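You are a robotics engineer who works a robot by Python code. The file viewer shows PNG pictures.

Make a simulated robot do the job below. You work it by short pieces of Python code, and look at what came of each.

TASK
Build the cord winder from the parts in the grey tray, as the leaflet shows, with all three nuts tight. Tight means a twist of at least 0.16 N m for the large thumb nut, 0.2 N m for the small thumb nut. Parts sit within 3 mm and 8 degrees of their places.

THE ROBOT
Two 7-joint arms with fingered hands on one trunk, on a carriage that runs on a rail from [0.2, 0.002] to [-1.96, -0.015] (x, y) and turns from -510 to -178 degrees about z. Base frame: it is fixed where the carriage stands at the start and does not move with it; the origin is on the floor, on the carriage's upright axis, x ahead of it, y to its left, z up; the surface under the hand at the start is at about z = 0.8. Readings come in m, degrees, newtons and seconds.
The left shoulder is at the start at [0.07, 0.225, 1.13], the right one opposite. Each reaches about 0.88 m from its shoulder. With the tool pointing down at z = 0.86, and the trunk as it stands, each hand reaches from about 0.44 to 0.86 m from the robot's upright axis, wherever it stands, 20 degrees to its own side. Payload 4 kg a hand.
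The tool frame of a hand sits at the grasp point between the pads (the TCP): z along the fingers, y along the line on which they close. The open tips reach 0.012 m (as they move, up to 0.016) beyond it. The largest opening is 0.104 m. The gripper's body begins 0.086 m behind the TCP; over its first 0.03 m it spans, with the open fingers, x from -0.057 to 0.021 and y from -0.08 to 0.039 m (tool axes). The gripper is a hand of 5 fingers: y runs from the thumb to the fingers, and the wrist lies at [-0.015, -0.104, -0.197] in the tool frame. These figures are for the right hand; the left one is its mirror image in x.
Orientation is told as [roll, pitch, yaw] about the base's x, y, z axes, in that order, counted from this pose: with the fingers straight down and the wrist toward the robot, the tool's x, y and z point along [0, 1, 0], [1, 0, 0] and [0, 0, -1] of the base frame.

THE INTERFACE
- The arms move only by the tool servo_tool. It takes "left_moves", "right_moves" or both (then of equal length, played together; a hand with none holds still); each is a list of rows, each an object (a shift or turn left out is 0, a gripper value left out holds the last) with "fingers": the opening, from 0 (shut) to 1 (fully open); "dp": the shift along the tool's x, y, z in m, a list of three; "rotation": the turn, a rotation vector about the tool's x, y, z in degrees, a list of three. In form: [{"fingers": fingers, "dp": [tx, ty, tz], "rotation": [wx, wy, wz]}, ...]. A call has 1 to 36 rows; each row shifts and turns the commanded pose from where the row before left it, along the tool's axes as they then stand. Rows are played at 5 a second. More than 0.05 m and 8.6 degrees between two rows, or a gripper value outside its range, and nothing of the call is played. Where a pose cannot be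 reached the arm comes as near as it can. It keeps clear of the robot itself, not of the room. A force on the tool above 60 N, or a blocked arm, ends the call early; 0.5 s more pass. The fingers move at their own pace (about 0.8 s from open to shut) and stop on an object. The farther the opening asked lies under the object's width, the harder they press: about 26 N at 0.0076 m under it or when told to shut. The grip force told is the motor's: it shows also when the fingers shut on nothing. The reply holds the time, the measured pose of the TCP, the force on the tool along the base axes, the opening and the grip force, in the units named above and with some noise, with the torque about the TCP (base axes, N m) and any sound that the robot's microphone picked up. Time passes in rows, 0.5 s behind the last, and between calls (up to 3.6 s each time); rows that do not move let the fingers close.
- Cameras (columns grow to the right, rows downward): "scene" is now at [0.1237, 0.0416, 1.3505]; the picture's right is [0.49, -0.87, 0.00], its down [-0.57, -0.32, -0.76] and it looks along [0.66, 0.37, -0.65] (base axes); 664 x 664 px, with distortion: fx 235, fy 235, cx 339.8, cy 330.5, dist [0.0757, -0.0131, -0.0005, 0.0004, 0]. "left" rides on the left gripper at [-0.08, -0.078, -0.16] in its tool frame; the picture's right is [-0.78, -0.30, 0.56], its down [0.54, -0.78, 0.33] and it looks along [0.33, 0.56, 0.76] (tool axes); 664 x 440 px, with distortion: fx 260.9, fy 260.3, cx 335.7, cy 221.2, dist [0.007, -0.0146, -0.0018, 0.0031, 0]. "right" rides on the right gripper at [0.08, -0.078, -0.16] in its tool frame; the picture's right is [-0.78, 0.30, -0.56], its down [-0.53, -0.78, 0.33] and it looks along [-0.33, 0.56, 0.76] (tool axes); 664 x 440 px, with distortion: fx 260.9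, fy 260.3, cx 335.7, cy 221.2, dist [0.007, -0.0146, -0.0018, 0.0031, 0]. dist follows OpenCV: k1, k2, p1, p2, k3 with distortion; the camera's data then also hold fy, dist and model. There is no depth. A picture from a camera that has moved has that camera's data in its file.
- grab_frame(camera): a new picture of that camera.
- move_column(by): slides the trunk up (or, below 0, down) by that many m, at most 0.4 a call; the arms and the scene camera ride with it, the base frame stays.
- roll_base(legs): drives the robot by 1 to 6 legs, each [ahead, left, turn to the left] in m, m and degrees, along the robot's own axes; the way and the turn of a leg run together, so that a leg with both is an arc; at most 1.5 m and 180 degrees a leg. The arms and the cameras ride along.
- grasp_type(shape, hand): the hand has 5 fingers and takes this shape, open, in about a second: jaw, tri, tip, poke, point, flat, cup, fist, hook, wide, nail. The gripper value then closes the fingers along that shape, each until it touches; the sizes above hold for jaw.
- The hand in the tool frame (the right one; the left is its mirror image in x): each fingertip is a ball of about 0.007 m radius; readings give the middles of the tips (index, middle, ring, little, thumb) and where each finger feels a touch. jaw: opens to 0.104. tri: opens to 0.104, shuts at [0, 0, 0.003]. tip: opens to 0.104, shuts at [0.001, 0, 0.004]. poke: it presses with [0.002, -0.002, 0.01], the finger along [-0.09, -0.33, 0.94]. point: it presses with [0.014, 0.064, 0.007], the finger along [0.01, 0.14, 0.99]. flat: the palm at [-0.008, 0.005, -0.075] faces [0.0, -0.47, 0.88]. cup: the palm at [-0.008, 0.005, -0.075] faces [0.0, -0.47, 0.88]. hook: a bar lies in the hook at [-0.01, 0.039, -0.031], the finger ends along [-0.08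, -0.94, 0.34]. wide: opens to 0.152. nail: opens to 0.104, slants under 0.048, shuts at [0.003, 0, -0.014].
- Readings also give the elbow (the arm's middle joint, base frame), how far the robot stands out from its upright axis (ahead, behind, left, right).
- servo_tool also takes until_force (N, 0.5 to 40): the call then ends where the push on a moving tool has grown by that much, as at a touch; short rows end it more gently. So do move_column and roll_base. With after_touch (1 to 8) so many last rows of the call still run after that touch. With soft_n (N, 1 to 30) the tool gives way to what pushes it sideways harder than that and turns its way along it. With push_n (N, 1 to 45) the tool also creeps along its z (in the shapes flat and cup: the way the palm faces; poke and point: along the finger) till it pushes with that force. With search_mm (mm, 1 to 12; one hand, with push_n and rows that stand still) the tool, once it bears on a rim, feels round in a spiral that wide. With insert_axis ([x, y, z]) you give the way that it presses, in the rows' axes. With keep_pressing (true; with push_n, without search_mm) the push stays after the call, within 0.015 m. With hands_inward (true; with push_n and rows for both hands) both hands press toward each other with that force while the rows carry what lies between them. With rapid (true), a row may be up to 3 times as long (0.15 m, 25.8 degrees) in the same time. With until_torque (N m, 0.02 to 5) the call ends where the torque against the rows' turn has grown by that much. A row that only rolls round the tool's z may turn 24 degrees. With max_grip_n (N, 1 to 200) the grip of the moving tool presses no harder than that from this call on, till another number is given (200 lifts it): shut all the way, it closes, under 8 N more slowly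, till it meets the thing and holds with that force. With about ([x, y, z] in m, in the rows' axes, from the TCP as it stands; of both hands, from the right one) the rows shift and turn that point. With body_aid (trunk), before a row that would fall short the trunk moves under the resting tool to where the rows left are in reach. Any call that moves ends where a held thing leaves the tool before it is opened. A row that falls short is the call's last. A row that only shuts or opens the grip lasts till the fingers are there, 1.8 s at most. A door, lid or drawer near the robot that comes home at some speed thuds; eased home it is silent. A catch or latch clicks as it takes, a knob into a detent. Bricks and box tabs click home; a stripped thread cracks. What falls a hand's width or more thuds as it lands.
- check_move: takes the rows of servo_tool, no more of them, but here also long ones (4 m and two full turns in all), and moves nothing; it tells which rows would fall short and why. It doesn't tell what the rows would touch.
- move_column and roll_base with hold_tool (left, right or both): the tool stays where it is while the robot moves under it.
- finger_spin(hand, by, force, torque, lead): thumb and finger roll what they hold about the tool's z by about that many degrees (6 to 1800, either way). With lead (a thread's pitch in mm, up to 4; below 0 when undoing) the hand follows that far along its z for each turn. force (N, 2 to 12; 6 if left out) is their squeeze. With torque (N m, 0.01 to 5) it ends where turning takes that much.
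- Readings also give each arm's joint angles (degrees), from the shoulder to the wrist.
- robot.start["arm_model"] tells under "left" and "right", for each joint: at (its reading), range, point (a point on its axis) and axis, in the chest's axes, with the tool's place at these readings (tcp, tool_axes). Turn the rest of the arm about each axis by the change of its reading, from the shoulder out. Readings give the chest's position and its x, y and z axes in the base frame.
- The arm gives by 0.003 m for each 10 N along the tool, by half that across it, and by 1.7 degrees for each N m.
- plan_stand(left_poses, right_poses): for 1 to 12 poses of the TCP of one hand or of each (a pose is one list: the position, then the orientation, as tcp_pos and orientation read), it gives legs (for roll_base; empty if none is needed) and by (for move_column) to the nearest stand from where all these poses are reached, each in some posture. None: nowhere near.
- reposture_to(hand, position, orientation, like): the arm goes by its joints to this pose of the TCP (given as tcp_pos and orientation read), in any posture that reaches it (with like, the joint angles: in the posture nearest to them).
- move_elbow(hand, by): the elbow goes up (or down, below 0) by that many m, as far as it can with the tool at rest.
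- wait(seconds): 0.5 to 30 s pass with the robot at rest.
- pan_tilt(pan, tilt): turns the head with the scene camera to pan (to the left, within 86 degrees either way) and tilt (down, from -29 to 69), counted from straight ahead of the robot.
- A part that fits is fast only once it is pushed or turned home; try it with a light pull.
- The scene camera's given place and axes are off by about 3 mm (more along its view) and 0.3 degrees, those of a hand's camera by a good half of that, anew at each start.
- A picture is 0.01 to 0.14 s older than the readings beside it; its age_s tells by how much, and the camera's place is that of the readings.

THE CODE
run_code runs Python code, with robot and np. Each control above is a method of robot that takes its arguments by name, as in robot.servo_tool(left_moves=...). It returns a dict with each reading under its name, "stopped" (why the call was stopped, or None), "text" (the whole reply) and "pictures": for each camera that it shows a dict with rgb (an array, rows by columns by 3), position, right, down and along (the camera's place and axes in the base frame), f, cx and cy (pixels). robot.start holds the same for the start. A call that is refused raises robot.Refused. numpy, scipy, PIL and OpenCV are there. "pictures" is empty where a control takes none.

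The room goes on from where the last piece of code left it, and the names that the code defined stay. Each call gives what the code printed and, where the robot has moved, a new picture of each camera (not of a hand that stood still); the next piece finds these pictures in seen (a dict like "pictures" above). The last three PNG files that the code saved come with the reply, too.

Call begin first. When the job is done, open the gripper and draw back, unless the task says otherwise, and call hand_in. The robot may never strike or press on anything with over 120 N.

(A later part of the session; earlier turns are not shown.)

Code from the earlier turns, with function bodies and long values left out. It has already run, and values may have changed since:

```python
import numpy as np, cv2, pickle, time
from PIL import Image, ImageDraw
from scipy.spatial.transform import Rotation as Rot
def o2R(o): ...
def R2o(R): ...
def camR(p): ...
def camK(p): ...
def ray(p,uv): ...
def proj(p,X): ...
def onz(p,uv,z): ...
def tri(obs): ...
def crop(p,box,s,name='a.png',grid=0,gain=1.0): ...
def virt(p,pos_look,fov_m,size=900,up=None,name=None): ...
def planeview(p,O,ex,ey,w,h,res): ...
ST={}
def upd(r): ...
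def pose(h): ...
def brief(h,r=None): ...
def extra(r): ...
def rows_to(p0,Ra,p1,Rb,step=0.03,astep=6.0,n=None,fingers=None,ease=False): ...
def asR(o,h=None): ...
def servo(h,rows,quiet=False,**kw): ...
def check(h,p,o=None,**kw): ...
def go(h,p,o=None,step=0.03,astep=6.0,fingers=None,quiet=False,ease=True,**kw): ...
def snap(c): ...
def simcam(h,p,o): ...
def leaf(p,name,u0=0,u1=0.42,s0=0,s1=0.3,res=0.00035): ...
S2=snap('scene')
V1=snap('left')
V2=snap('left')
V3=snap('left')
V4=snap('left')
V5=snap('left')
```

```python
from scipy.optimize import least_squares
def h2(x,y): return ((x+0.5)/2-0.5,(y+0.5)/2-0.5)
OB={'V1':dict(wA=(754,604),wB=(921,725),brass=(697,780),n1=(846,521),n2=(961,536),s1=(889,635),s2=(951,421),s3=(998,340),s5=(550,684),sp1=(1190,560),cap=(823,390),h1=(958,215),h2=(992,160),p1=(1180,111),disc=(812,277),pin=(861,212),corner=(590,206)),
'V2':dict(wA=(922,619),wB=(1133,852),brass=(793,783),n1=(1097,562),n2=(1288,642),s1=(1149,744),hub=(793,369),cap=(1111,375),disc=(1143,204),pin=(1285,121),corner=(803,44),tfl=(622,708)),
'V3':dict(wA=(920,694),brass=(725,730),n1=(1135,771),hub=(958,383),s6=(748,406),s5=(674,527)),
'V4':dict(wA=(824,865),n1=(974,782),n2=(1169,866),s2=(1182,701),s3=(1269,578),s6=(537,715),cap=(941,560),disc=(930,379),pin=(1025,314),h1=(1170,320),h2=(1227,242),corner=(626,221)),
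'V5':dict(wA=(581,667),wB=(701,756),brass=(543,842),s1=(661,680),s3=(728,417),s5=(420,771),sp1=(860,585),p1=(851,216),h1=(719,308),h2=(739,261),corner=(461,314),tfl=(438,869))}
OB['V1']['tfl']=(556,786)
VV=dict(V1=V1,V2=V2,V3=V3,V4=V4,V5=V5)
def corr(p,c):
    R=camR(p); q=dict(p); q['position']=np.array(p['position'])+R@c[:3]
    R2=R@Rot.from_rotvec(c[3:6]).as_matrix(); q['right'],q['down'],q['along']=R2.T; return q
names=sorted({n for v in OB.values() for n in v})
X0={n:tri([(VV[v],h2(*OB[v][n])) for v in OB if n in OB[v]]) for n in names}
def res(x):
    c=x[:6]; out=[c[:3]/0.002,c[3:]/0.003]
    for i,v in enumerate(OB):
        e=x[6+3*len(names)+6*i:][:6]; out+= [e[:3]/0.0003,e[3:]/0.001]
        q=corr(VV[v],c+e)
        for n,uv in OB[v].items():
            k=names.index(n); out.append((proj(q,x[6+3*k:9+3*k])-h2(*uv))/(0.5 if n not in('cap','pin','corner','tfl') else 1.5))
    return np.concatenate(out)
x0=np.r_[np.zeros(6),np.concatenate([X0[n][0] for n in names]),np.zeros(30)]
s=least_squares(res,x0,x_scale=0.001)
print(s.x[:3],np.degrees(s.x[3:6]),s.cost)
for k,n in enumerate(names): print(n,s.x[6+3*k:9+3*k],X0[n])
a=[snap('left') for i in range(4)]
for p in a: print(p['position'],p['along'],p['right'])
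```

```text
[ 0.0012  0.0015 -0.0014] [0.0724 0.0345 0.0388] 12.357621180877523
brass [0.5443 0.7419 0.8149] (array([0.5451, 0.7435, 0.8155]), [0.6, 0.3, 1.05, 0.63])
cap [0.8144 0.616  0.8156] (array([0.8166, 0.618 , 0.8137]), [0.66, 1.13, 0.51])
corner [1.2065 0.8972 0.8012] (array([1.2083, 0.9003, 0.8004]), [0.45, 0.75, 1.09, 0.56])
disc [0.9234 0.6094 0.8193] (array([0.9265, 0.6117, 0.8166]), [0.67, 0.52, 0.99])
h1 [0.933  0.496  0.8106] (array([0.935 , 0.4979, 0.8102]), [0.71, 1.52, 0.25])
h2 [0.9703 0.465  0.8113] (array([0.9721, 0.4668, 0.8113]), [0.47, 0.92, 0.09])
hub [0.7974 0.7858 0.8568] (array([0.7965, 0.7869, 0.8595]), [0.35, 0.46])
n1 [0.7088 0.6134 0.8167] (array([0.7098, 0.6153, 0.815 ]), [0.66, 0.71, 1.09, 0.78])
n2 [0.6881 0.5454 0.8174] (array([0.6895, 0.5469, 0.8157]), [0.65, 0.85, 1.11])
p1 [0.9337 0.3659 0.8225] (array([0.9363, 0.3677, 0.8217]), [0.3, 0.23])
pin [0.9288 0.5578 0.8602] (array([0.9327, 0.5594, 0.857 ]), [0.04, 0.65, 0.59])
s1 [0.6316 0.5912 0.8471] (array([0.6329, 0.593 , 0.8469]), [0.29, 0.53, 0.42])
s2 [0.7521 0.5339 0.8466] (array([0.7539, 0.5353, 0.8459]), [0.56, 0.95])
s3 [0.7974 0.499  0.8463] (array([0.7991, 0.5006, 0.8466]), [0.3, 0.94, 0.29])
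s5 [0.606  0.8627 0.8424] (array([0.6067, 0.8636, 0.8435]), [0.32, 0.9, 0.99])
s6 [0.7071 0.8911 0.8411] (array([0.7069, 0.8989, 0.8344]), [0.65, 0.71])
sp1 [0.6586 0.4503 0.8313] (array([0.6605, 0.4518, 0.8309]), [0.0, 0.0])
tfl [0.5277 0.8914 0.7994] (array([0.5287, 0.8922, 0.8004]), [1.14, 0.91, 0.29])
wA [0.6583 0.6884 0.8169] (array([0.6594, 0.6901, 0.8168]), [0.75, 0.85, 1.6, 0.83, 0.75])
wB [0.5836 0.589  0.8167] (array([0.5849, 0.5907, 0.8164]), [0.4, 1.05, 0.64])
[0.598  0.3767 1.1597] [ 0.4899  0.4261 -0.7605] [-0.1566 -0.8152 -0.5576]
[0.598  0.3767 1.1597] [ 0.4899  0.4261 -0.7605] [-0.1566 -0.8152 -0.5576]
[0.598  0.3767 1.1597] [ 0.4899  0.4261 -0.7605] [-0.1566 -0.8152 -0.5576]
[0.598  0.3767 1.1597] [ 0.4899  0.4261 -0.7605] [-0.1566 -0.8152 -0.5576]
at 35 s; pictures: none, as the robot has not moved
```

```python
for i in range(5):
    r=upd(robot.wait(seconds=0.5)); p=snap('left'); P,R=pose('left')
    print(r['time_s'],P,r['left_orientation'],p['position'],p['along'],R.T@(p['position']-P),r['left_ft_force'])
print(r['text'])
ims=[]
for sh in ('tri','tip','nail'):
    r=upd(robot.grasp_type(shape=sh,hand='left'))
    row=[]
    for f in (1.0,0.45,0.3,0.2,0.1):
        r=servo('left',[{'fingers':f}]*2,quiet=True)
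        print(sh,f,r['left_finger_gap'],r['left_fingertips'])
        if f in (0.45,0.2): row.append(snap('left')['rgb'][140:400,200:460])
    ims.append(np.vstack(row))
Image.fromarray(np.hstack(ims)).resize((1560,1040),Image.BICUBIC).save('a.png')
```

```text
35.6 [0.6606 0.4691 0.9999] [0.0, 0.1, 10.0] [0.5982 0.3769 1.1598] [ 0.4893  0.4254 -0.7613] [-0.08   -0.0777 -0.1598] [-0.7, 0.1, -0.4]
36.1 [0.6607 0.4691 0.9999] [0.0, 0.1, 10.0] [0.5983 0.3769 1.1598] [ 0.4892  0.4255 -0.7613] [-0.08   -0.0777 -0.1598] [-0.1, -0.4, 0.4]
36.6 [0.6606 0.4691 0.9999] [0.0, 0.1, 10.0] [0.5983 0.3769 1.1598] [ 0.4892  0.4254 -0.7613] [-0.08   -0.0776 -0.1598] [0.4, 0.2, -1.0]
37.1 [0.6607 0.4691 0.9999] [0.0, 0.1, 10.0] [0.5983 0.3769 1.1598] [ 0.4892  0.4254 -0.7613] [-0.08   -0.0777 -0.1598] [-0.2, 0.3, 0.3]
37.7 [0.6606 0.4691 0.9999] [0.0, 0.1, 10.0] [0.5983 0.3769 1.1598] [ 0.4892  0.4254 -0.7613] [-0.08   -0.0776 -0.1598] [-0.4, -1.4, 0.5]
time_s: 37.7
left_tcp_pos: [0.6606, 0.4691, 0.9999]
left_orientation: [0.0, 0.1, 10.0]
left_ft_force: [-0.4, -1.4, 0.5]
left_mean force: [0.13, -0.09, -0.01]
left_ft_torque: [-0.01, 0.05, -0.01]
left_finger_gap: 0.0153
left_finger_force: 0.0
left_shape: jaw
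left_fingertips: [[-0.0056, 0.0155, 0.0035], [0.0117, 0.014, 0.0033], [0.0266, 0.015, 0.0], [0.043, 0.0185, -0.0125], [0.0009, -0.0159, 0.0034]]
left_joint angles: [-19.7, 84.7, 34.8, 115.1, 72.1, -74.3, 32.8]
left_elbow: [0.2638, 0.5646, 1.1094]
right_tcp_pos: [0.6992, -0.0479, 0.9977]
right_orientation: [-0.1, 0.1, 10.0]
right_ft_force: [-0.1, 0.3, -0.2]
right_mean force: [0.05, -0.39, -0.22]
right_ft_torque: [0.02, 0.01, 0.03]
right_finger_gap: 0.0163
right_finger_force: 0.0
right_shape: jaw
right_fingertips: [[0.0064, 0.0146, 0.0041], [-0.0106, 0.0146, 0.0032], [-0.0277, 0.0148, 0.0], [-0.0437, 0.0167, -0.0124], [-0.0005, -0.0159, 0.0034]]
right_joint angles: [101.6, 34.1, -91.6, 117.6, -114.9, 80.2, -103.3]
right_elbow: [0.5449, -0.3973, 1.1927]
trunk travel left (down, up): [-0.629, 0.311]
robot x, y, heading: [0.1873, 0.0041, -0.1]
stands out: [0.57, 2.368, 0.63, 0.461]
chest position: [0.1872, 0.0025, 1.1349]
chest axes: [[1.0, 0.0016, 0.0], [-0.0016, 1.0, 0.0], [0.0, 0.0, 1.0]]
head pan, tilt: [40.0, 44.9]
tri 1.0 0.1034 [[-0.0091, 0.0582, 0.0028], [0.0093, 0.059, 0.0041], [0.0256, -0.0067, -0.0552], [0.0367, -0.0083, -0.0617], [0.0001, -0.0595, 0.0021]]
tri 0.45 0.0454 [[-0.0091, 0.0305, 0.0039], [0.0088, 0.0302, 0.0043], [0.0256, -0.0067, -0.0552], [0.0367, -0.0083, -0.0617], [0.0013, -0.0309, 0.0032]]
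tri 0.3 0.0281 [[-0.0089, 0.0226, 0.004], [0.0088, 0.0206, 0.0022], [0.0246, -0.007, -0.0556], [0.0367, -0.0083, -0.0617], [0.0002, -0.0209, 0.0031]]
tri 0.2 0.0221 [[-0.0088, 0.0164, 0.004], [0.0088, 0.018, 0.0046], [0.0246, -0.007, -0.0556], [0.0373, -0.0078, -0.0608], [0.0001, -0.0177, 0.0027]]
tri 0.1 0.0103 [[-0.0088, 0.0123, 0.0036], [0.0092, 0.0126, 0.0042], [0.0246, -0.007, -0.0556], [0.0365, -0.0077, -0.0634], [-0.0002, -0.0127, 0.003]]
tip 1.0 0.0974 [[0.0006, 0.0575, 0.0028], [0.0092, -0.0039, -0.0474], [0.0246, -0.007, -0.0556], [0.0357, -0.0077, -0.0617], [-0.0008, -0.0596, 0.0018]]
tip 0.45 0.0453 [[-0.0001, 0.03, 0.0035], [0.0092, -0.0039, -0.0474], [0.0253, -0.0065, -0.0548], [0.0373, -0.0081, -0.0617], [0.0004, -0.0311, 0.0028]]
tip 0.3 0.0307 [[0.0, 0.0221, 0.0039], [0.0092, -0.0039, -0.0474], [0.0253, -0.0065, -0.0548], [0.0359, -0.0083, -0.0621], [-0.0004, -0.0224, 0.0022]]
tip 0.2 0.0187 [[0.0005, 0.0161, 0.0039], [0.0092, -0.0039, -0.0474], [0.0242, -0.0079, -0.0561], [0.0359, -0.0083, -0.0621], [0.0002, -0.0173, 0.0035]]
tip 0.1 0.0098 [[-0.0005, 0.012, 0.0043], [0.0092, -0.0039, -0.0474], [0.0249, -0.0068, -0.0548], [0.0359, -0.0083, -0.0621], [-0.0003, -0.0126, 0.0027]]
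nail 1.0 0.0985 [[-0.0005, 0.0574, 0.0024], [0.0092, -0.0039, -0.0474], [0.0249, -0.0068, -0.0548], [0.0359, -0.0083, -0.0621], [0.0002, -0.0602, 0.0017]]
nail 0.45 0.0225 [[-0.003, 0.0147, -0.0121], [0.0086, -0.0036, -0.0501], [0.0248, -0.0066, -0.0589], [0.0357, -0.0083, -0.0641], [-0.0021, -0.0146, -0.0178]]
nail 0.3 0.0306 [[-0.0024, 0.0228, -0.0139], [0.0093, -0.0039, -0.0458], [0.0254, -0.0066, -0.0554], [0.0372, -0.0088, -0.0607], [-0.0008, -0.0231, -0.0154]]
nail 0.2 0.0206 [[-0.0033, 0.0172, -0.0133], [0.0093, -0.0039, -0.0458], [0.0254, -0.0066, -0.0554], [0.0353, -0.0082, -0.0628], [-0.0018, -0.0176, -0.014]]
nail 0.1 0.0091 [[-0.0034, 0.0126, -0.0128], [0.0093, -0.0039, -0.0458], [0.0254, -0.0066, -0.0554], [0.0354, -0.0079, -0.061], [-0.0027, -0.0132, -0.0146]]
at 59 s; pictures: scene, left, a.png
```

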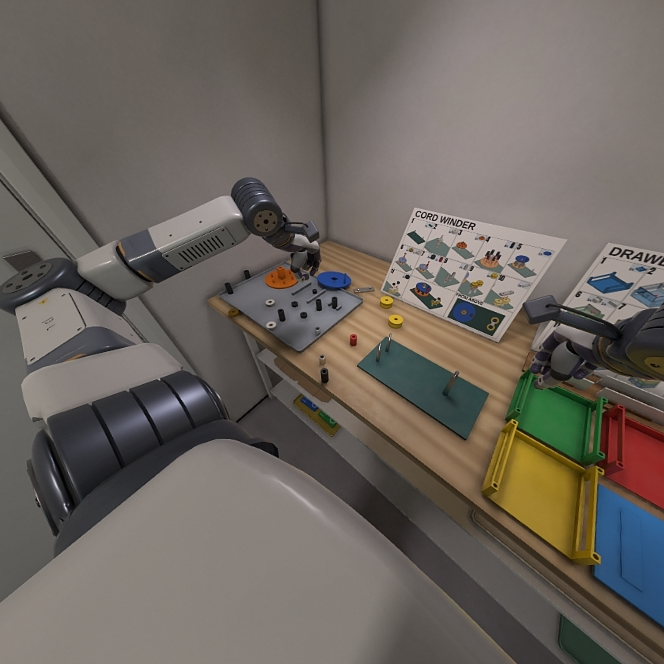

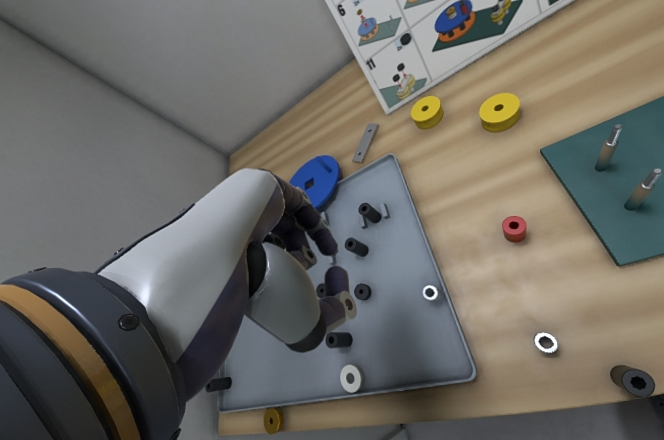

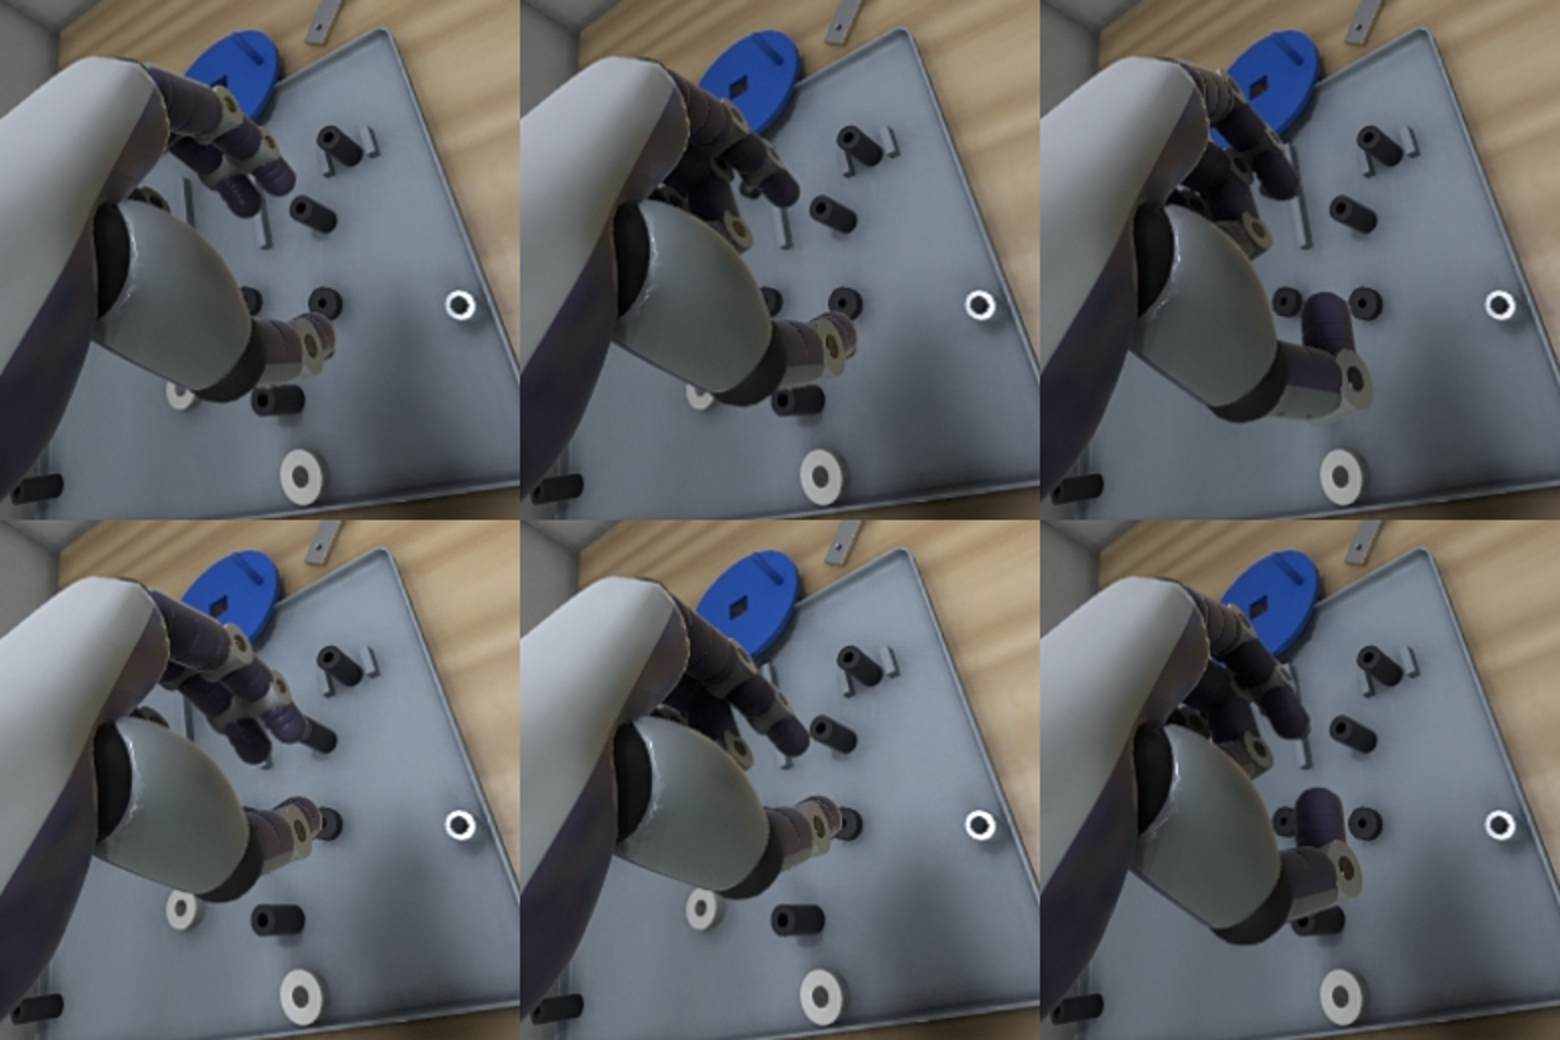

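```python
r=upd(robot.grasp_type(shape='tri',hand='left'))
CV=[]
for P,o in (([0.63,0.66,0.93],[0,0,0]),([0.62,0.70,0.90],[0,0,-30]),([0.62,0.64,0.90],[0,0,35]),([0.64,0.64,0.91],[0,0,80]),([0.66,0.66,0.92],[-18,-15,30]),([0.62,0.66,0.92],[15,12,20])):
    t=check('left',P,o).split('\n')[0]
    if not t.startswith('every'): print(P,o,t); continue
    r=go('left',P,o,step=0.03,fingers=0.5); print(ST['left_elbow'],ST['stands out'])
    upd(robot.wait(seconds=0.5)); CV.append(snap('left'))
W=np.vstack([np.hstack([p['rgb'] for p in (CV+CV)[i:i+2]]) for i in (0,2,4)])
Image.fromarray(W).save('a.png')
```

```text
L t 62.8 pos [0.6294, 0.6621, 0.9297] ori [-0.2, 0.2, -0.2] F [-1.0, 0.0, 0.0] T [0.03, -0.03, -0.02] gap 0.0501 grip 0.1 stop: None
  > left joints allow a turn about the tool's z of: [30.0, -180.0]
[0.2406, 0.5546, 1.0401] [0.57, 2.368, 0.722, 0.461]
L t 65.4 pos [0.6208, 0.7005, 0.9013] ori [0.0, -0.3, -29.8] F [0.0, 0.0, 0.5] T [-0.01, 0.0, 0.01] gap 0.0502 grip 0.1 stop: None
  > left joints allow a turn about the tool's z of: [30.0, 0.0]
[0.2864, 0.5636, 1.0776] [0.57, 2.368, 0.823, 0.461]
L t 69.2 pos [0.6183, 0.6381, 0.8994] ori [0.0, -0.2, 34.9] F [0.6, 0.2, 0.2] T [0.02, 0.0, 0.02] gap 0.0502 grip 0.1 stop: None
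  > left joints allow a turn about the tool's z of: [120.0, -150.0]
[0.2117, 0.5478, 1.0322] [0.57, 2.368, 0.7, 0.461]
L t 72.2 pos [0.6404, 0.641, 0.9104] ori [0.1, -0.1, 80.0] F [-0.1, -0.2, 0.4] T [-0.02, 0.0, 0.01] gap 0.0502 grip 0.0 stop: None
  > left joints allow a turn about the tool's z of: [150.0, -90.0]
[0.2887, 0.5641, 1.1577] [0.57, 2.368, 0.706, 0.461]
L t 75.8 pos [0.6601, 0.6585, 0.9192] ori [-18.1, -14.8, 30.3] F [-0.2, -0.4, -1.3] T [0.02, 0.0, 0.0] gap 0.0502 grip 0.1 stop: None
  > left joints allow a turn about the tool's z of: [110.0, -170.0]
[0.2026, 0.536, 1.0006] [0.57, 2.368, 0.734, 0.462]
L t 79.0 pos [0.6207, 0.6624, 0.9201] ori [15.4, 12.3, 19.9] F [-0.2, 0.3, -0.2] T [0.04, -0.02, 0.01] gap 0.0502 grip 0.0 stop: None
  > left joints allow a turn about the tool's z of: [90.0, -130.0]
[0.2594, 0.5676, 1.1121] [0.57, 2.368, 0.709, 0.462]
at 80 s; pictures: scene, left, a.png
```

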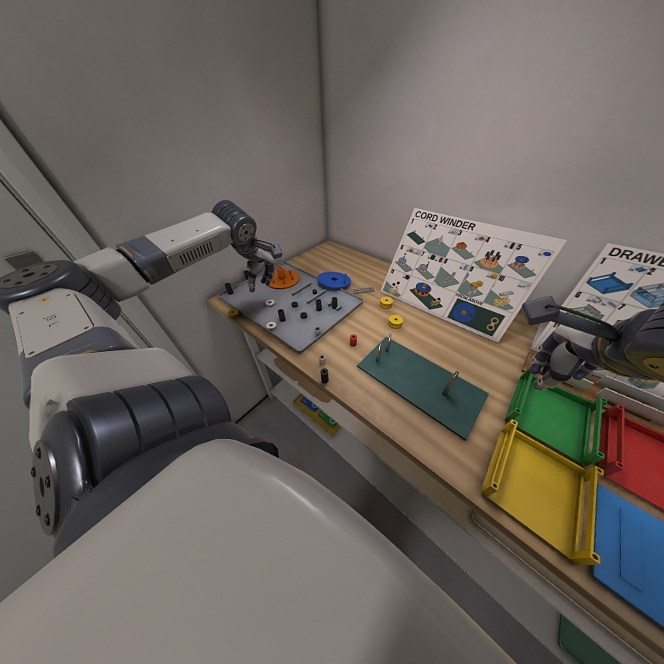

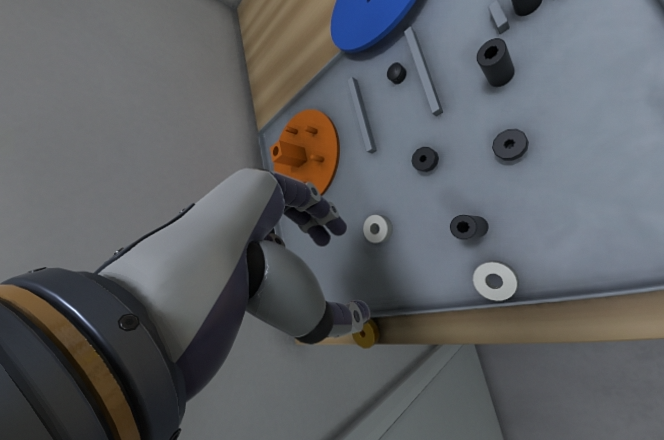

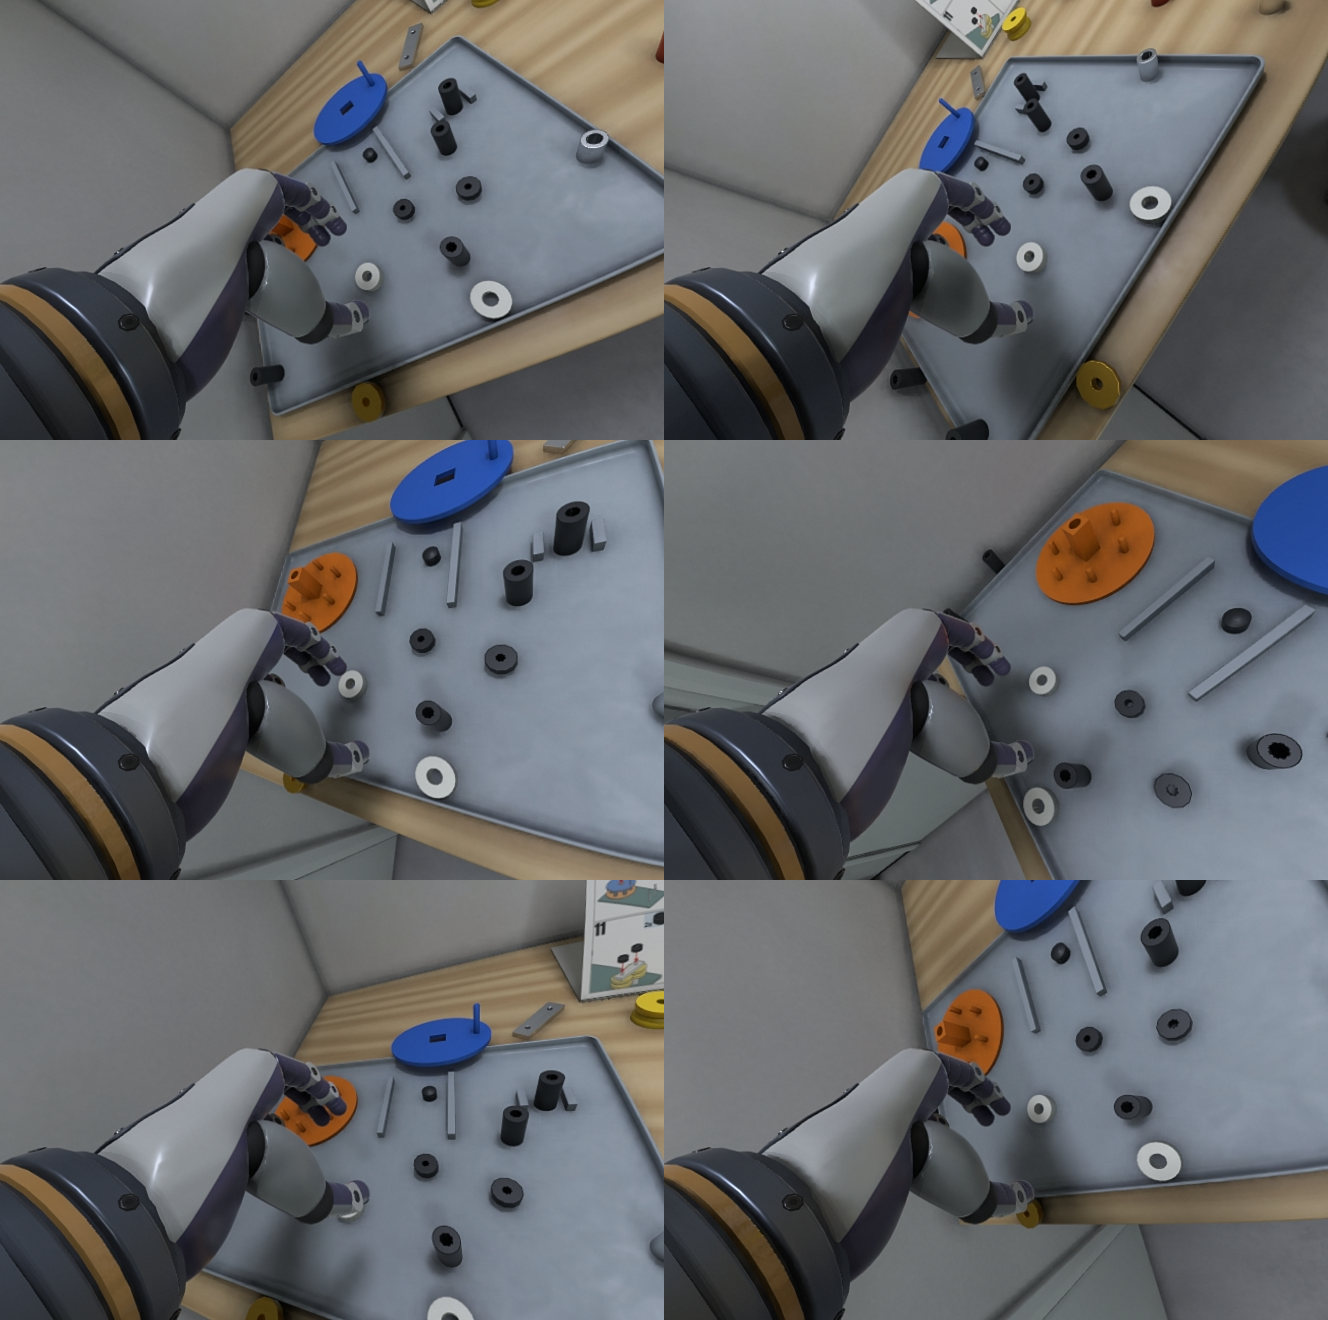

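```python
lib3 = r'''
from scipy.optimize import least_squares
from scipy.ndimage import map_coordinates, gaussian_filter1d
CAL={'left':np.zeros(6),'right':np.zeros(6),'scene':np.zeros(6)}
def corr(p,c):
    R=camR(p); q=dict(p); q['position']=np.array(p['position'])+R@c[:3]
    R2=R@Rot.from_rotvec(c[3:6]).as_matrix(); q['right'],q['down'],q['along']=R2.T; return q
def circ(c,r,th,R=None):
    v=np.c_[np.cos(th),np.sin(th),0*th]*r
    return np.array(c)+(v if R is None else v@R.T)
def samp(rgb,uv):
    return np.stack([map_coordinates(rgb[...,k].astype(float),[uv[...,1],uv[...,0]],order=3,mode='nearest',prefilter=True) for k in range(3)],-1)
def edges(p,c,r,win=2.5,n=40,R=None,ming=4.0,mask=None,arc=None):
    th=np.linspace(0,2*np.pi,n,endpoint=False) if arc is None else np.radians(np.linspace(arc[0],arc[1],n))
    a=proj(p,circ(c,r,th,R)); t=proj(p,circ(c,r,th+1e-3,R))-a; t/=np.linalg.norm(t,axis=1)[:,None]
    nr=np.c_[t[:,1],-t[:,0]]
    sg=np.sign(np.sum(nr*(proj(p,circ(c,r*1.01,th,R))-a),1)); nr*=sg[:,None]
    s=np.arange(-win-1,win+1.001,0.2)
    uv=a[:,None]+s[None,:,None]*nr[:,None]
    H,W=p['rgb'].shape[:2]
    ok=(uv[...,0].min(1)>1)&(uv[...,0].max(1)<W-2)&(uv[...,1].min(1)>1)&(uv[...,1].max(1)<H-2)
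    if not ok.any(): return th[:0],a[:0],nr[:0],th[:0]
    x0,y0=np.maximum(np.floor(uv[ok].reshape(-1,2).min(0))-6,0).astype(int); x1,y1=(np.ceil(uv[ok].reshape(-1,2).max(0))+7).astype(int)
    sub=p['rgb'][y0:y1,x0:x1]
    I=sum(samp(sub,uv+k*t[:,None]-[x0,y0]) for k in(-0.6,0,0.6))/3
    G=np.linalg.norm(gaussian_filter1d(I,2.0,axis=1,order=1),axis=2)/0.2/np.sqrt(3)
    Wt=G*np.exp(-0.5*(s/win)**2)
    pk=(G[:,1:-1]>=G[:,:-2])&(G[:,1:-1]>=G[:,2:])&(np.abs(s[1:-1])<=win)
    sc=np.where(pk,Wt[:,1:-1],0); k=sc.argmax(1)+1; i=np.arange(n)
    g=G[i,k]; ok&=(sc.max(1)>0)&(g>ming)
    den=G[i,k-1]-2*g+G[i,k+1]; d=np.where(np.abs(den)>1e-9,0.5*(G[i,k-1]-G[i,k+1])/np.where(den==0,1,den),0)
    e=a+(s[k]+0.2*d)[:,None]*nr
    if mask is not None:
        ii=np.clip(a.round().astype(int),0,[W-1,H-1]); ok&=~mask[ii[:,1],ii[:,0]]
    return th[ok],e[ok],nr[ok],g[ok]
def eres(p,c,r,E,R=None):
    th,e,nr,g=E
    if len(th)==0: return np.zeros(0)
    return np.sum((proj(p,circ(c,r,th,R)).reshape(-1,2)-e)*nr,1)*np.sqrt(np.minimum(g,25)/25)
def fitc(views,c,rs,fixz=False,fixr=False,wins=(3,2,1.3,1.2),R=None,n=40,masks=None,arc=None,ming=4.0,dzs=None):
    c=np.array(c,float); rs=np.atleast_1d(np.array(rs,float)); c0=c.copy(); r0=rs.copy()
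    dzs=np.zeros(len(rs)) if dzs is None else dzs
    ax=np.array([0,0,1.]) if R is None else R[:,2]
    for w in wins:
        E=[[edges(p,c+ax*dz,r,w,n,R,ming,None if masks is None else masks[i],arc) for r,dz in zip(rs,dzs)] for i,p in enumerate(views)]
        def f(x):
            o=[eres(p,x[:3]+ax*dzs[j],x[3+j],E[i][j],R) for i,p in enumerate(views) for j in range(len(rs))]
            o+=[[(x[2]-c0[2])*(3e5 if fixz else 10)],(x[3:]-r0)*(3e5 if fixr else 10)]
            return np.concatenate(o)
        s=least_squares(f,np.r_[c,rs],loss='soft_l1',f_scale=0.25,x_scale=0.001); c=s.x[:3]; rs=s.x[3:]
    return c,rs,float(np.median(np.abs(s.fun)).round(2)),len(s.fun)
def tile(p,c,half=30,s=5,circles=(),pts=(),lines=(),gain=1.3):
    u=proj(p,c); x0,y0=int(round(u[0]))-half,int(round(u[1]))-half
    im=crop(p,(x0,y0,x0+2*half,y0+2*half),s,None,gain=gain); d=ImageDraw.Draw(im)
    T=lambda X:(proj(p,X).reshape(-1,2)+0.5-[x0,y0])*s
    for cc in circles:
        for x,y in T(circ(cc[0],cc[1],np.linspace(0,2*np.pi,36,endpoint=False),cc[2] if len(cc)>2 else None)): d.ellipse([x-1,y-1,x+1,y+1],fill=(0,255,0))
    for X in pts:
        x,y=T(X)[0]; d.line([x-4,y,x+4,y],fill=(255,0,255)); d.line([x,y-4,x,y+4],fill=(255,0,255))
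    for Ln in lines: d.line([tuple(q) for q in T(Ln)],fill=(0,255,255))
    return np.array(im)
def sheet(tiles,cols,name='a.png'):
    tiles=list(tiles)
    while len(tiles)%cols: tiles.append(np.zeros_like(tiles[0]))
    Image.fromarray(np.vstack([np.hstack(tiles[i:i+cols]) for i in range(0,len(tiles),cols)])).save(name)
def look(h):
    p=snap(h); q=corr(p,CAL[h])
    if h!='scene': q['tcp'],q['Rt']=pose(h)
    return q
'''
open('lib3.py','w').write(lib3); exec(lib3)
PT={n:s.x[6+3*k:9+3*k].copy() for k,n in enumerate(names)}
c0=s.x[:6].copy()
AV=CV+[V1,V2,V3,V4,V5]
HM=np.zeros((440,664),np.uint8)
cv2.fillPoly(HM,[np.array([(0,275),(85,262),(190,195),(240,163),(280,166),(330,200),(358,240),(340,268),(372,285),(376,325),(345,345),(300,350),(250,320),(190,410),(190,440),(0,440)])],1); HM=HM>0
CI={'wA':[0.016,0.0065],'wB':[0.016,0.0065],'n1':[0.012],'n2':[0.012],'s1':[0.010,0.004],'s2':[0.010,0.004],'s3':[0.010,0.004],'brass':[0.017]}
Q=[corr(p,c0) for p in AV]
F={}
for n,rs in CI.items():
    F[n]=fitc(Q,PT[n],rs,masks=[HM]*len(Q)); print(n,F[n])
sheet([tile(q,F[n][0],26,3,[(F[n][0],r) for r in F[n][1]]) for n in CI for q in Q[:8]],8)
```

```text
wA (array([0.6581, 0.6886, 0.8166]), array([0.0159, 0.0063]), 0.25, 598)
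wB (array([0.5832, 0.5888, 0.817 ]), array([0.0159, 0.0063]), 0.35, 632)
n1 (array([0.7087, 0.6136, 0.8185]), array([0.0118]), 0.35, 383)
n2 (array([0.6876, 0.5453, 0.8191]), array([0.0118]), 0.37, 320)
s1 (array([0.6313, 0.5911, 0.8451]), array([0.0098, 0.0045]), 0.33, 612)
s2 (array([0.752 , 0.5337, 0.8455]), array([0.0096, 0.0043]), 0.33, 601)
s3 (array([0.7974, 0.4993, 0.8453]), array([0.0098, 0.0042]), 0.33, 537)
brass (array([0.544 , 0.7427, 0.8138]), array([0.0167]), 0.23, 290)
at 80 s; pictures: a.png
```

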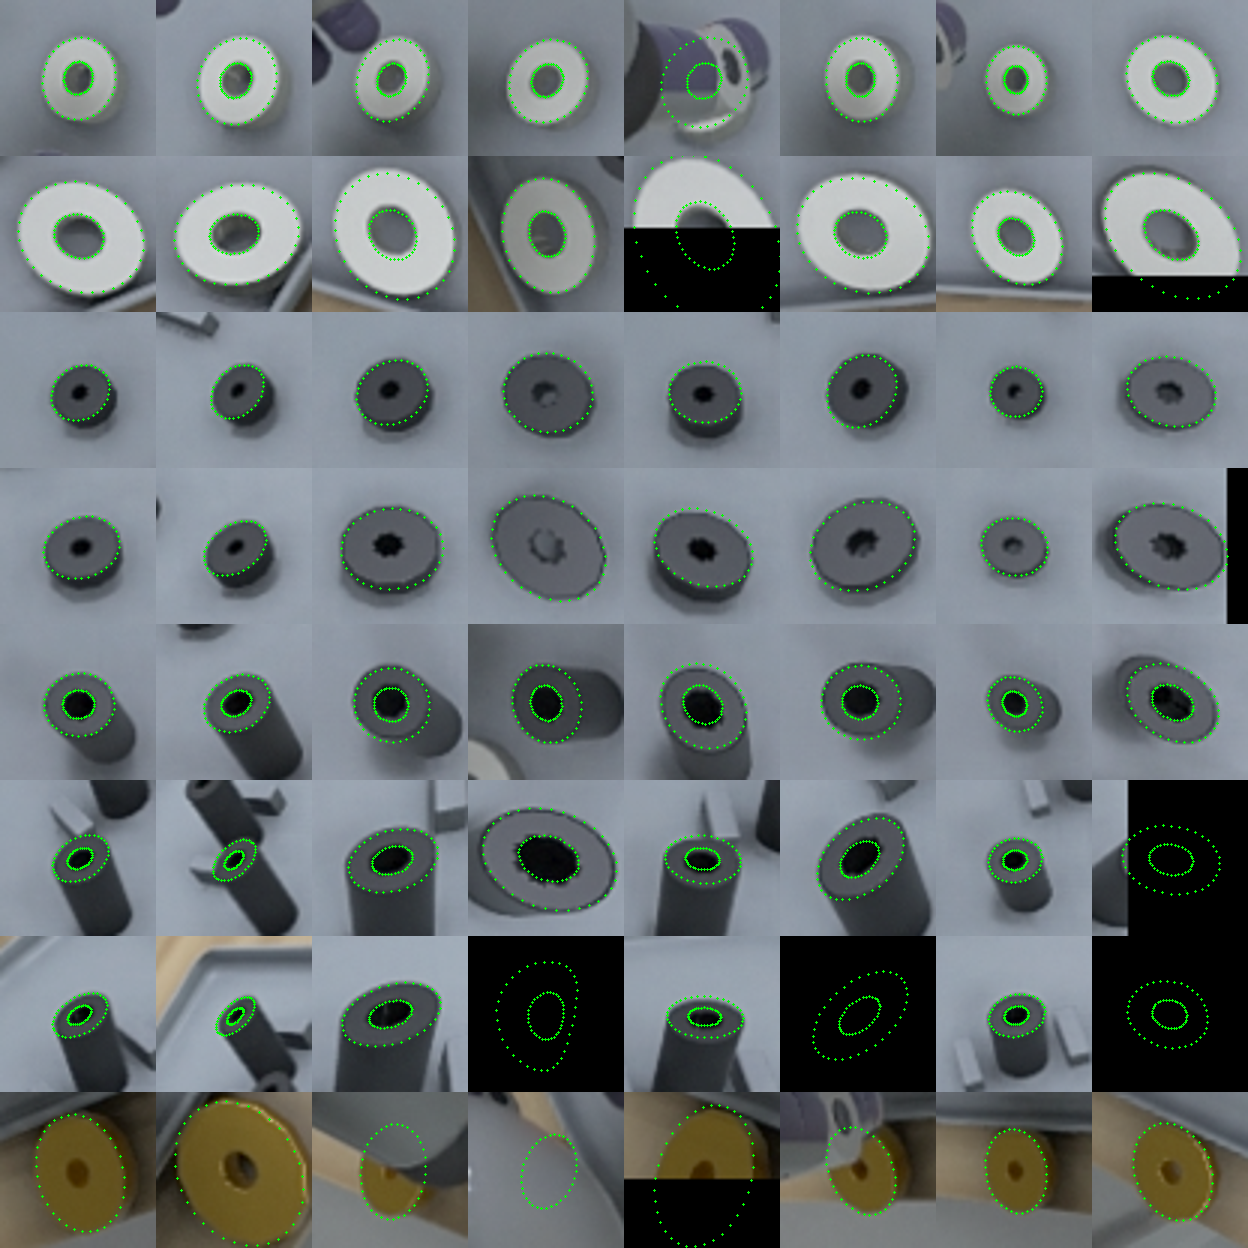

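```python
def BA(views,objs,c0,mask,sp=0.0002,sr=0.0005,intr=False,its=3,wins=(2,1.5,1.2),prior=(0.002,0.003)):
    ns=list(objs); nv=len(views)
    xs=[np.r_[objs[n][0],objs[n][1]] for n in ns]; off=np.cumsum([0]+[len(a) for a in xs])
    x=np.r_[c0,np.zeros(4),np.zeros(6*nv),np.concatenate(xs)]; b=10+6*nv
    def cam(x,i):
        q=corr(views[i],x[:6]+x[10+6*i:16+6*i]); q['f']=q['f']*(1+x[6]); q['fy']=q['fy']*(1+x[6]); q['cx']=q['cx']+x[7]*260; q['cy']=q['cy']+x[8]*260
        q['dist']=np.array(q['dist'])+[x[9],0,0,0,0]; return q
    for w in wins:
        E={}
        for i in range(nv):
            q=cam(x,i)
            for k,n in enumerate(ns):
                o=x[b+off[k]:b+off[k+1]]
                if np.dot(o[:3]-q['position'],q['along'])/np.linalg.norm(o[:3]-q['position'])<0.55: continue
                for j,r in enumerate(o[3:]):
                    e=edges(q,o[:3],r,w,24,mask=mask,ming=6)
                    if len(e[0])>8: E[i,k,j]=e
        def f(x):
            Qs=[cam(x,i) for i in range(nv)]
            out=[eres(Qs[i],x[b+off[k]:b+off[k]+3],x[b+off[k]+3+j],e) for (i,k,j),e in E.items()]
            e=x[10:b].reshape(-1,6)
            out+=[0.3*x[:3]/prior[0],0.3*x[3:6]/prior[1],0.3*x[6:10]/(0.01 if intr else 1e-6),(0.6*e[:,:3]/sp).ravel(),(0.6*e[:,3:]/sr).ravel()]
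            return np.concatenate(out)
        s=least_squares(f,x,loss='soft_l1',f_scale=0.25,x_scale=0.001,max_nfev=12); x=s.x
    print('mount',x[:3]*1000,np.degrees(x[3:6]),'intr',x[6:10],'med',np.median(np.abs(s.fun)))
    e=x[10:b].reshape(-1,6); print('per view mm/deg rms',(e[:,:3].std(0)*1000).round(2),np.degrees(e[:,3:].std(0)).round(3))
    return x[:6],{n:(x[b+off[k]:b+off[k]+3],x[b+off[k]+3:b+off[k+1]]) for k,n in enumerate(ns)},x
t=time.time()
objs={n:F[n][:2] for n in ('wA','wB','s1','s2','s3','brass')}
c1,O1,x1=BA(AV,objs,c0,HM,sp=1e-5,sr=2e-5); print(time.time()-t)
c2,O2,x2=BA(AV,O1,c1,HM,sp=1e-5,sr=2e-5,intr=True,wins=(1.3,))
c3,O3,x3=BA(AV,O1,c1,HM,sp=3e-4,sr=5e-4,wins=(1.3,))
for n in O1: print(n,O1[n],O2[n][0],O3[n][0])
```

```text
mount [2.03   2.2929 0.9652] [0.0128 0.1987 0.0647] intr [-0. -0. -0.  0.] med 0.21362944409352172
per view mm/deg rms [0.08 0.18 0.01] [0. 0. 0.]
64.12009692192078
mount [2.1721 2.361  1.7749] [0.0608 0.1373 0.053 ] intr [-0.0036 -0.0006 -0.0008 -0.0006] med 0.2192817551331995
per view mm/deg rms [0.06 0.1  0.  ] [0. 0. 0.]
mount [2.1144 1.7426 1.1763] [-0.0728  0.1623  0.0546] intr [-0. -0.  0.  0.] med 0.107664945021796
per view mm/deg rms [0.3  0.25 0.24] [0.01  0.005 0.033]
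wA (array([0.6578, 0.6884, 0.8141]), array([0.0159, 0.0063])) [0.6577 0.6884 0.814 ] [0.6579 0.6884 0.8146]
wB (array([0.583 , 0.5888, 0.8145]), array([0.0159, 0.0064])) [0.583  0.5888 0.8145] [0.5834 0.5888 0.8148]
s1 (array([0.6312, 0.5911, 0.8428]), array([0.0099, 0.0045])) [0.6311 0.5911 0.8427] [0.6315 0.5912 0.8431]
s2 (array([0.7517, 0.5337, 0.8425]), array([0.0098, 0.0044])) [0.7516 0.5337 0.8426] [0.7517 0.534  0.843 ]
s3 (array([0.7971, 0.4991, 0.8422]), array([0.0098, 0.0042])) [0.7971 0.499  0.8423] [0.7972 0.4994 0.8425]
brass (array([0.5438, 0.7423, 0.8115]), array([0.0167])) [0.5438 0.7421 0.8118] [0.5441 0.7422 0.8119]
at 80 s; pictures: none, as the robot has not moved
```

```python
CAL['left']=(c1+c3)/2
r=go('right',[0.62,-0.28,1.03],[0,0,10],step=0.03)
r=go('left',[0.66,0.55,1.0],[0,0,10],step=0.035)
SV=[]
for P,o in (([0.66,0.36,0.95],[0,0,10]),([0.68,0.27,0.94],[0,0,-25]),([0.70,0.27,0.94],[0,0,35]),([0.66,0.13,0.96],[0,0,0]),([0.68,0.09,0.95],[0,0,-45]),([0.70,0.07,0.95],[0,0,25])):
    t=check('left',P,o).split('\n')[0]
    if not t.startswith('every'): print(P,o,t); continue
    r=go('left',P,o,step=0.03); print(ST['left_elbow'],ST['left_joint angles'])
    upd(robot.wait(seconds=0.5)); SV.append(look('left'))
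sheet([p['rgb'] for p in SV],2)
```

```text
R t 82.4 pos [0.6193, -0.2808, 1.0305] ori [0.0, 0.1, 10.1] F [0.6, 0.4, 0.3] T [-0.01, -0.01, 0.03] gap 0.0163 grip 0.0 stop: None
  > right joints allow a turn about the tool's z of: [320.0, -20.0]
L t 84.4 pos [0.6579, 0.5473, 0.9996] ori [0.2, 0.3, 9.6] F [-0.1, 0.1, 0.0] T [-0.03, -0.04, -0.02] gap 0.0502 grip 0.1 stop: None
  > left joints allow a turn about the tool's z of: [160.0, -170.0]
L t 86.8 pos [0.6636, 0.3611, 0.9515] ori [-0.2, 0.0, 10.1] F [0.3, -0.6, 1.1] T [0.0, -0.02, -0.01] gap 0.0502 grip 0.1 stop: None
  > left joints allow a turn about the tool's z of: [210.0, -130.0]
[0.3101, 0.5583, 1.1759] [-35.6, 99.9, 34.5, 127.3, 63.2, -63.5, 62.3]
L t 89.5 pos [0.6803, 0.2703, 0.9382] ori [0.2, 0.0, -24.7] F [-0.4, -0.3, -0.2] T [0.02, -0.01, -0.03] gap 0.0502 grip 0.1 stop: None
  > left joints allow a turn about the tool's z of: [190.0, -140.0]
[0.3649, 0.5379, 1.2184] [-44.8, 112.2, 37.9, 123.1, 78.3, -41.0, 33.2]
L t 93.1 pos [0.6993, 0.27, 0.941] ori [-0.2, 0.0, 35.1] F [-0.6, 0.0, -0.4] T [-0.01, 0.02, 0.0] gap 0.0502 grip 0.0 stop: None
  > left joints allow a turn about the tool's z of: [200.0, -70.0]
[0.4505, 0.4663, 1.2717] [-50.6, 132.5, 43.1, 123.3, 65.9, -73.1, 111.4]
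L t 95.8 pos [0.6598, 0.1288, 0.9602] ori [0.3, 0.2, 0.1] F [0.0, -1.0, 0.3] T [0.02, 0.02, 0.03] gap 0.0502 grip 0.1 stop: None
  > left joints allow a turn about the tool's z of: [140.0, -20.0]
[0.4807, 0.4171, 1.3021] [-50.7, 143.2, 51.7, 130.6, 65.5, -61.8, 99.1]
L t 99.0 pos [0.6804, 0.0898, 0.9509] ori [0.1, -0.1, -45.2] F [0.3, -0.4, 0.1] T [-0.01, 0.0, 0.02] gap 0.0502 grip 0.1 stop: None
  > left joints allow a turn about the tool's z of: [0.0, -50.0]
[0.4834, 0.4334, 1.2872] [-53.2, 140.9, 48.0, 119.9, 82.7, -30.2, 38.9]
[0.7, 0.07, 0.95] [0, 0, 25] left hand would fall short: row 6, 7, 8, 9 (row 6: joint 1, 2 at its end (1 is at the shoulder); short by 0.002 m and 3.0 degrees; another posture of the arm reaches the last pose; with body_aid the robot looks for a place from which the rows are in reach)
at 99 s; pictures: scene, right, left, a.png
```

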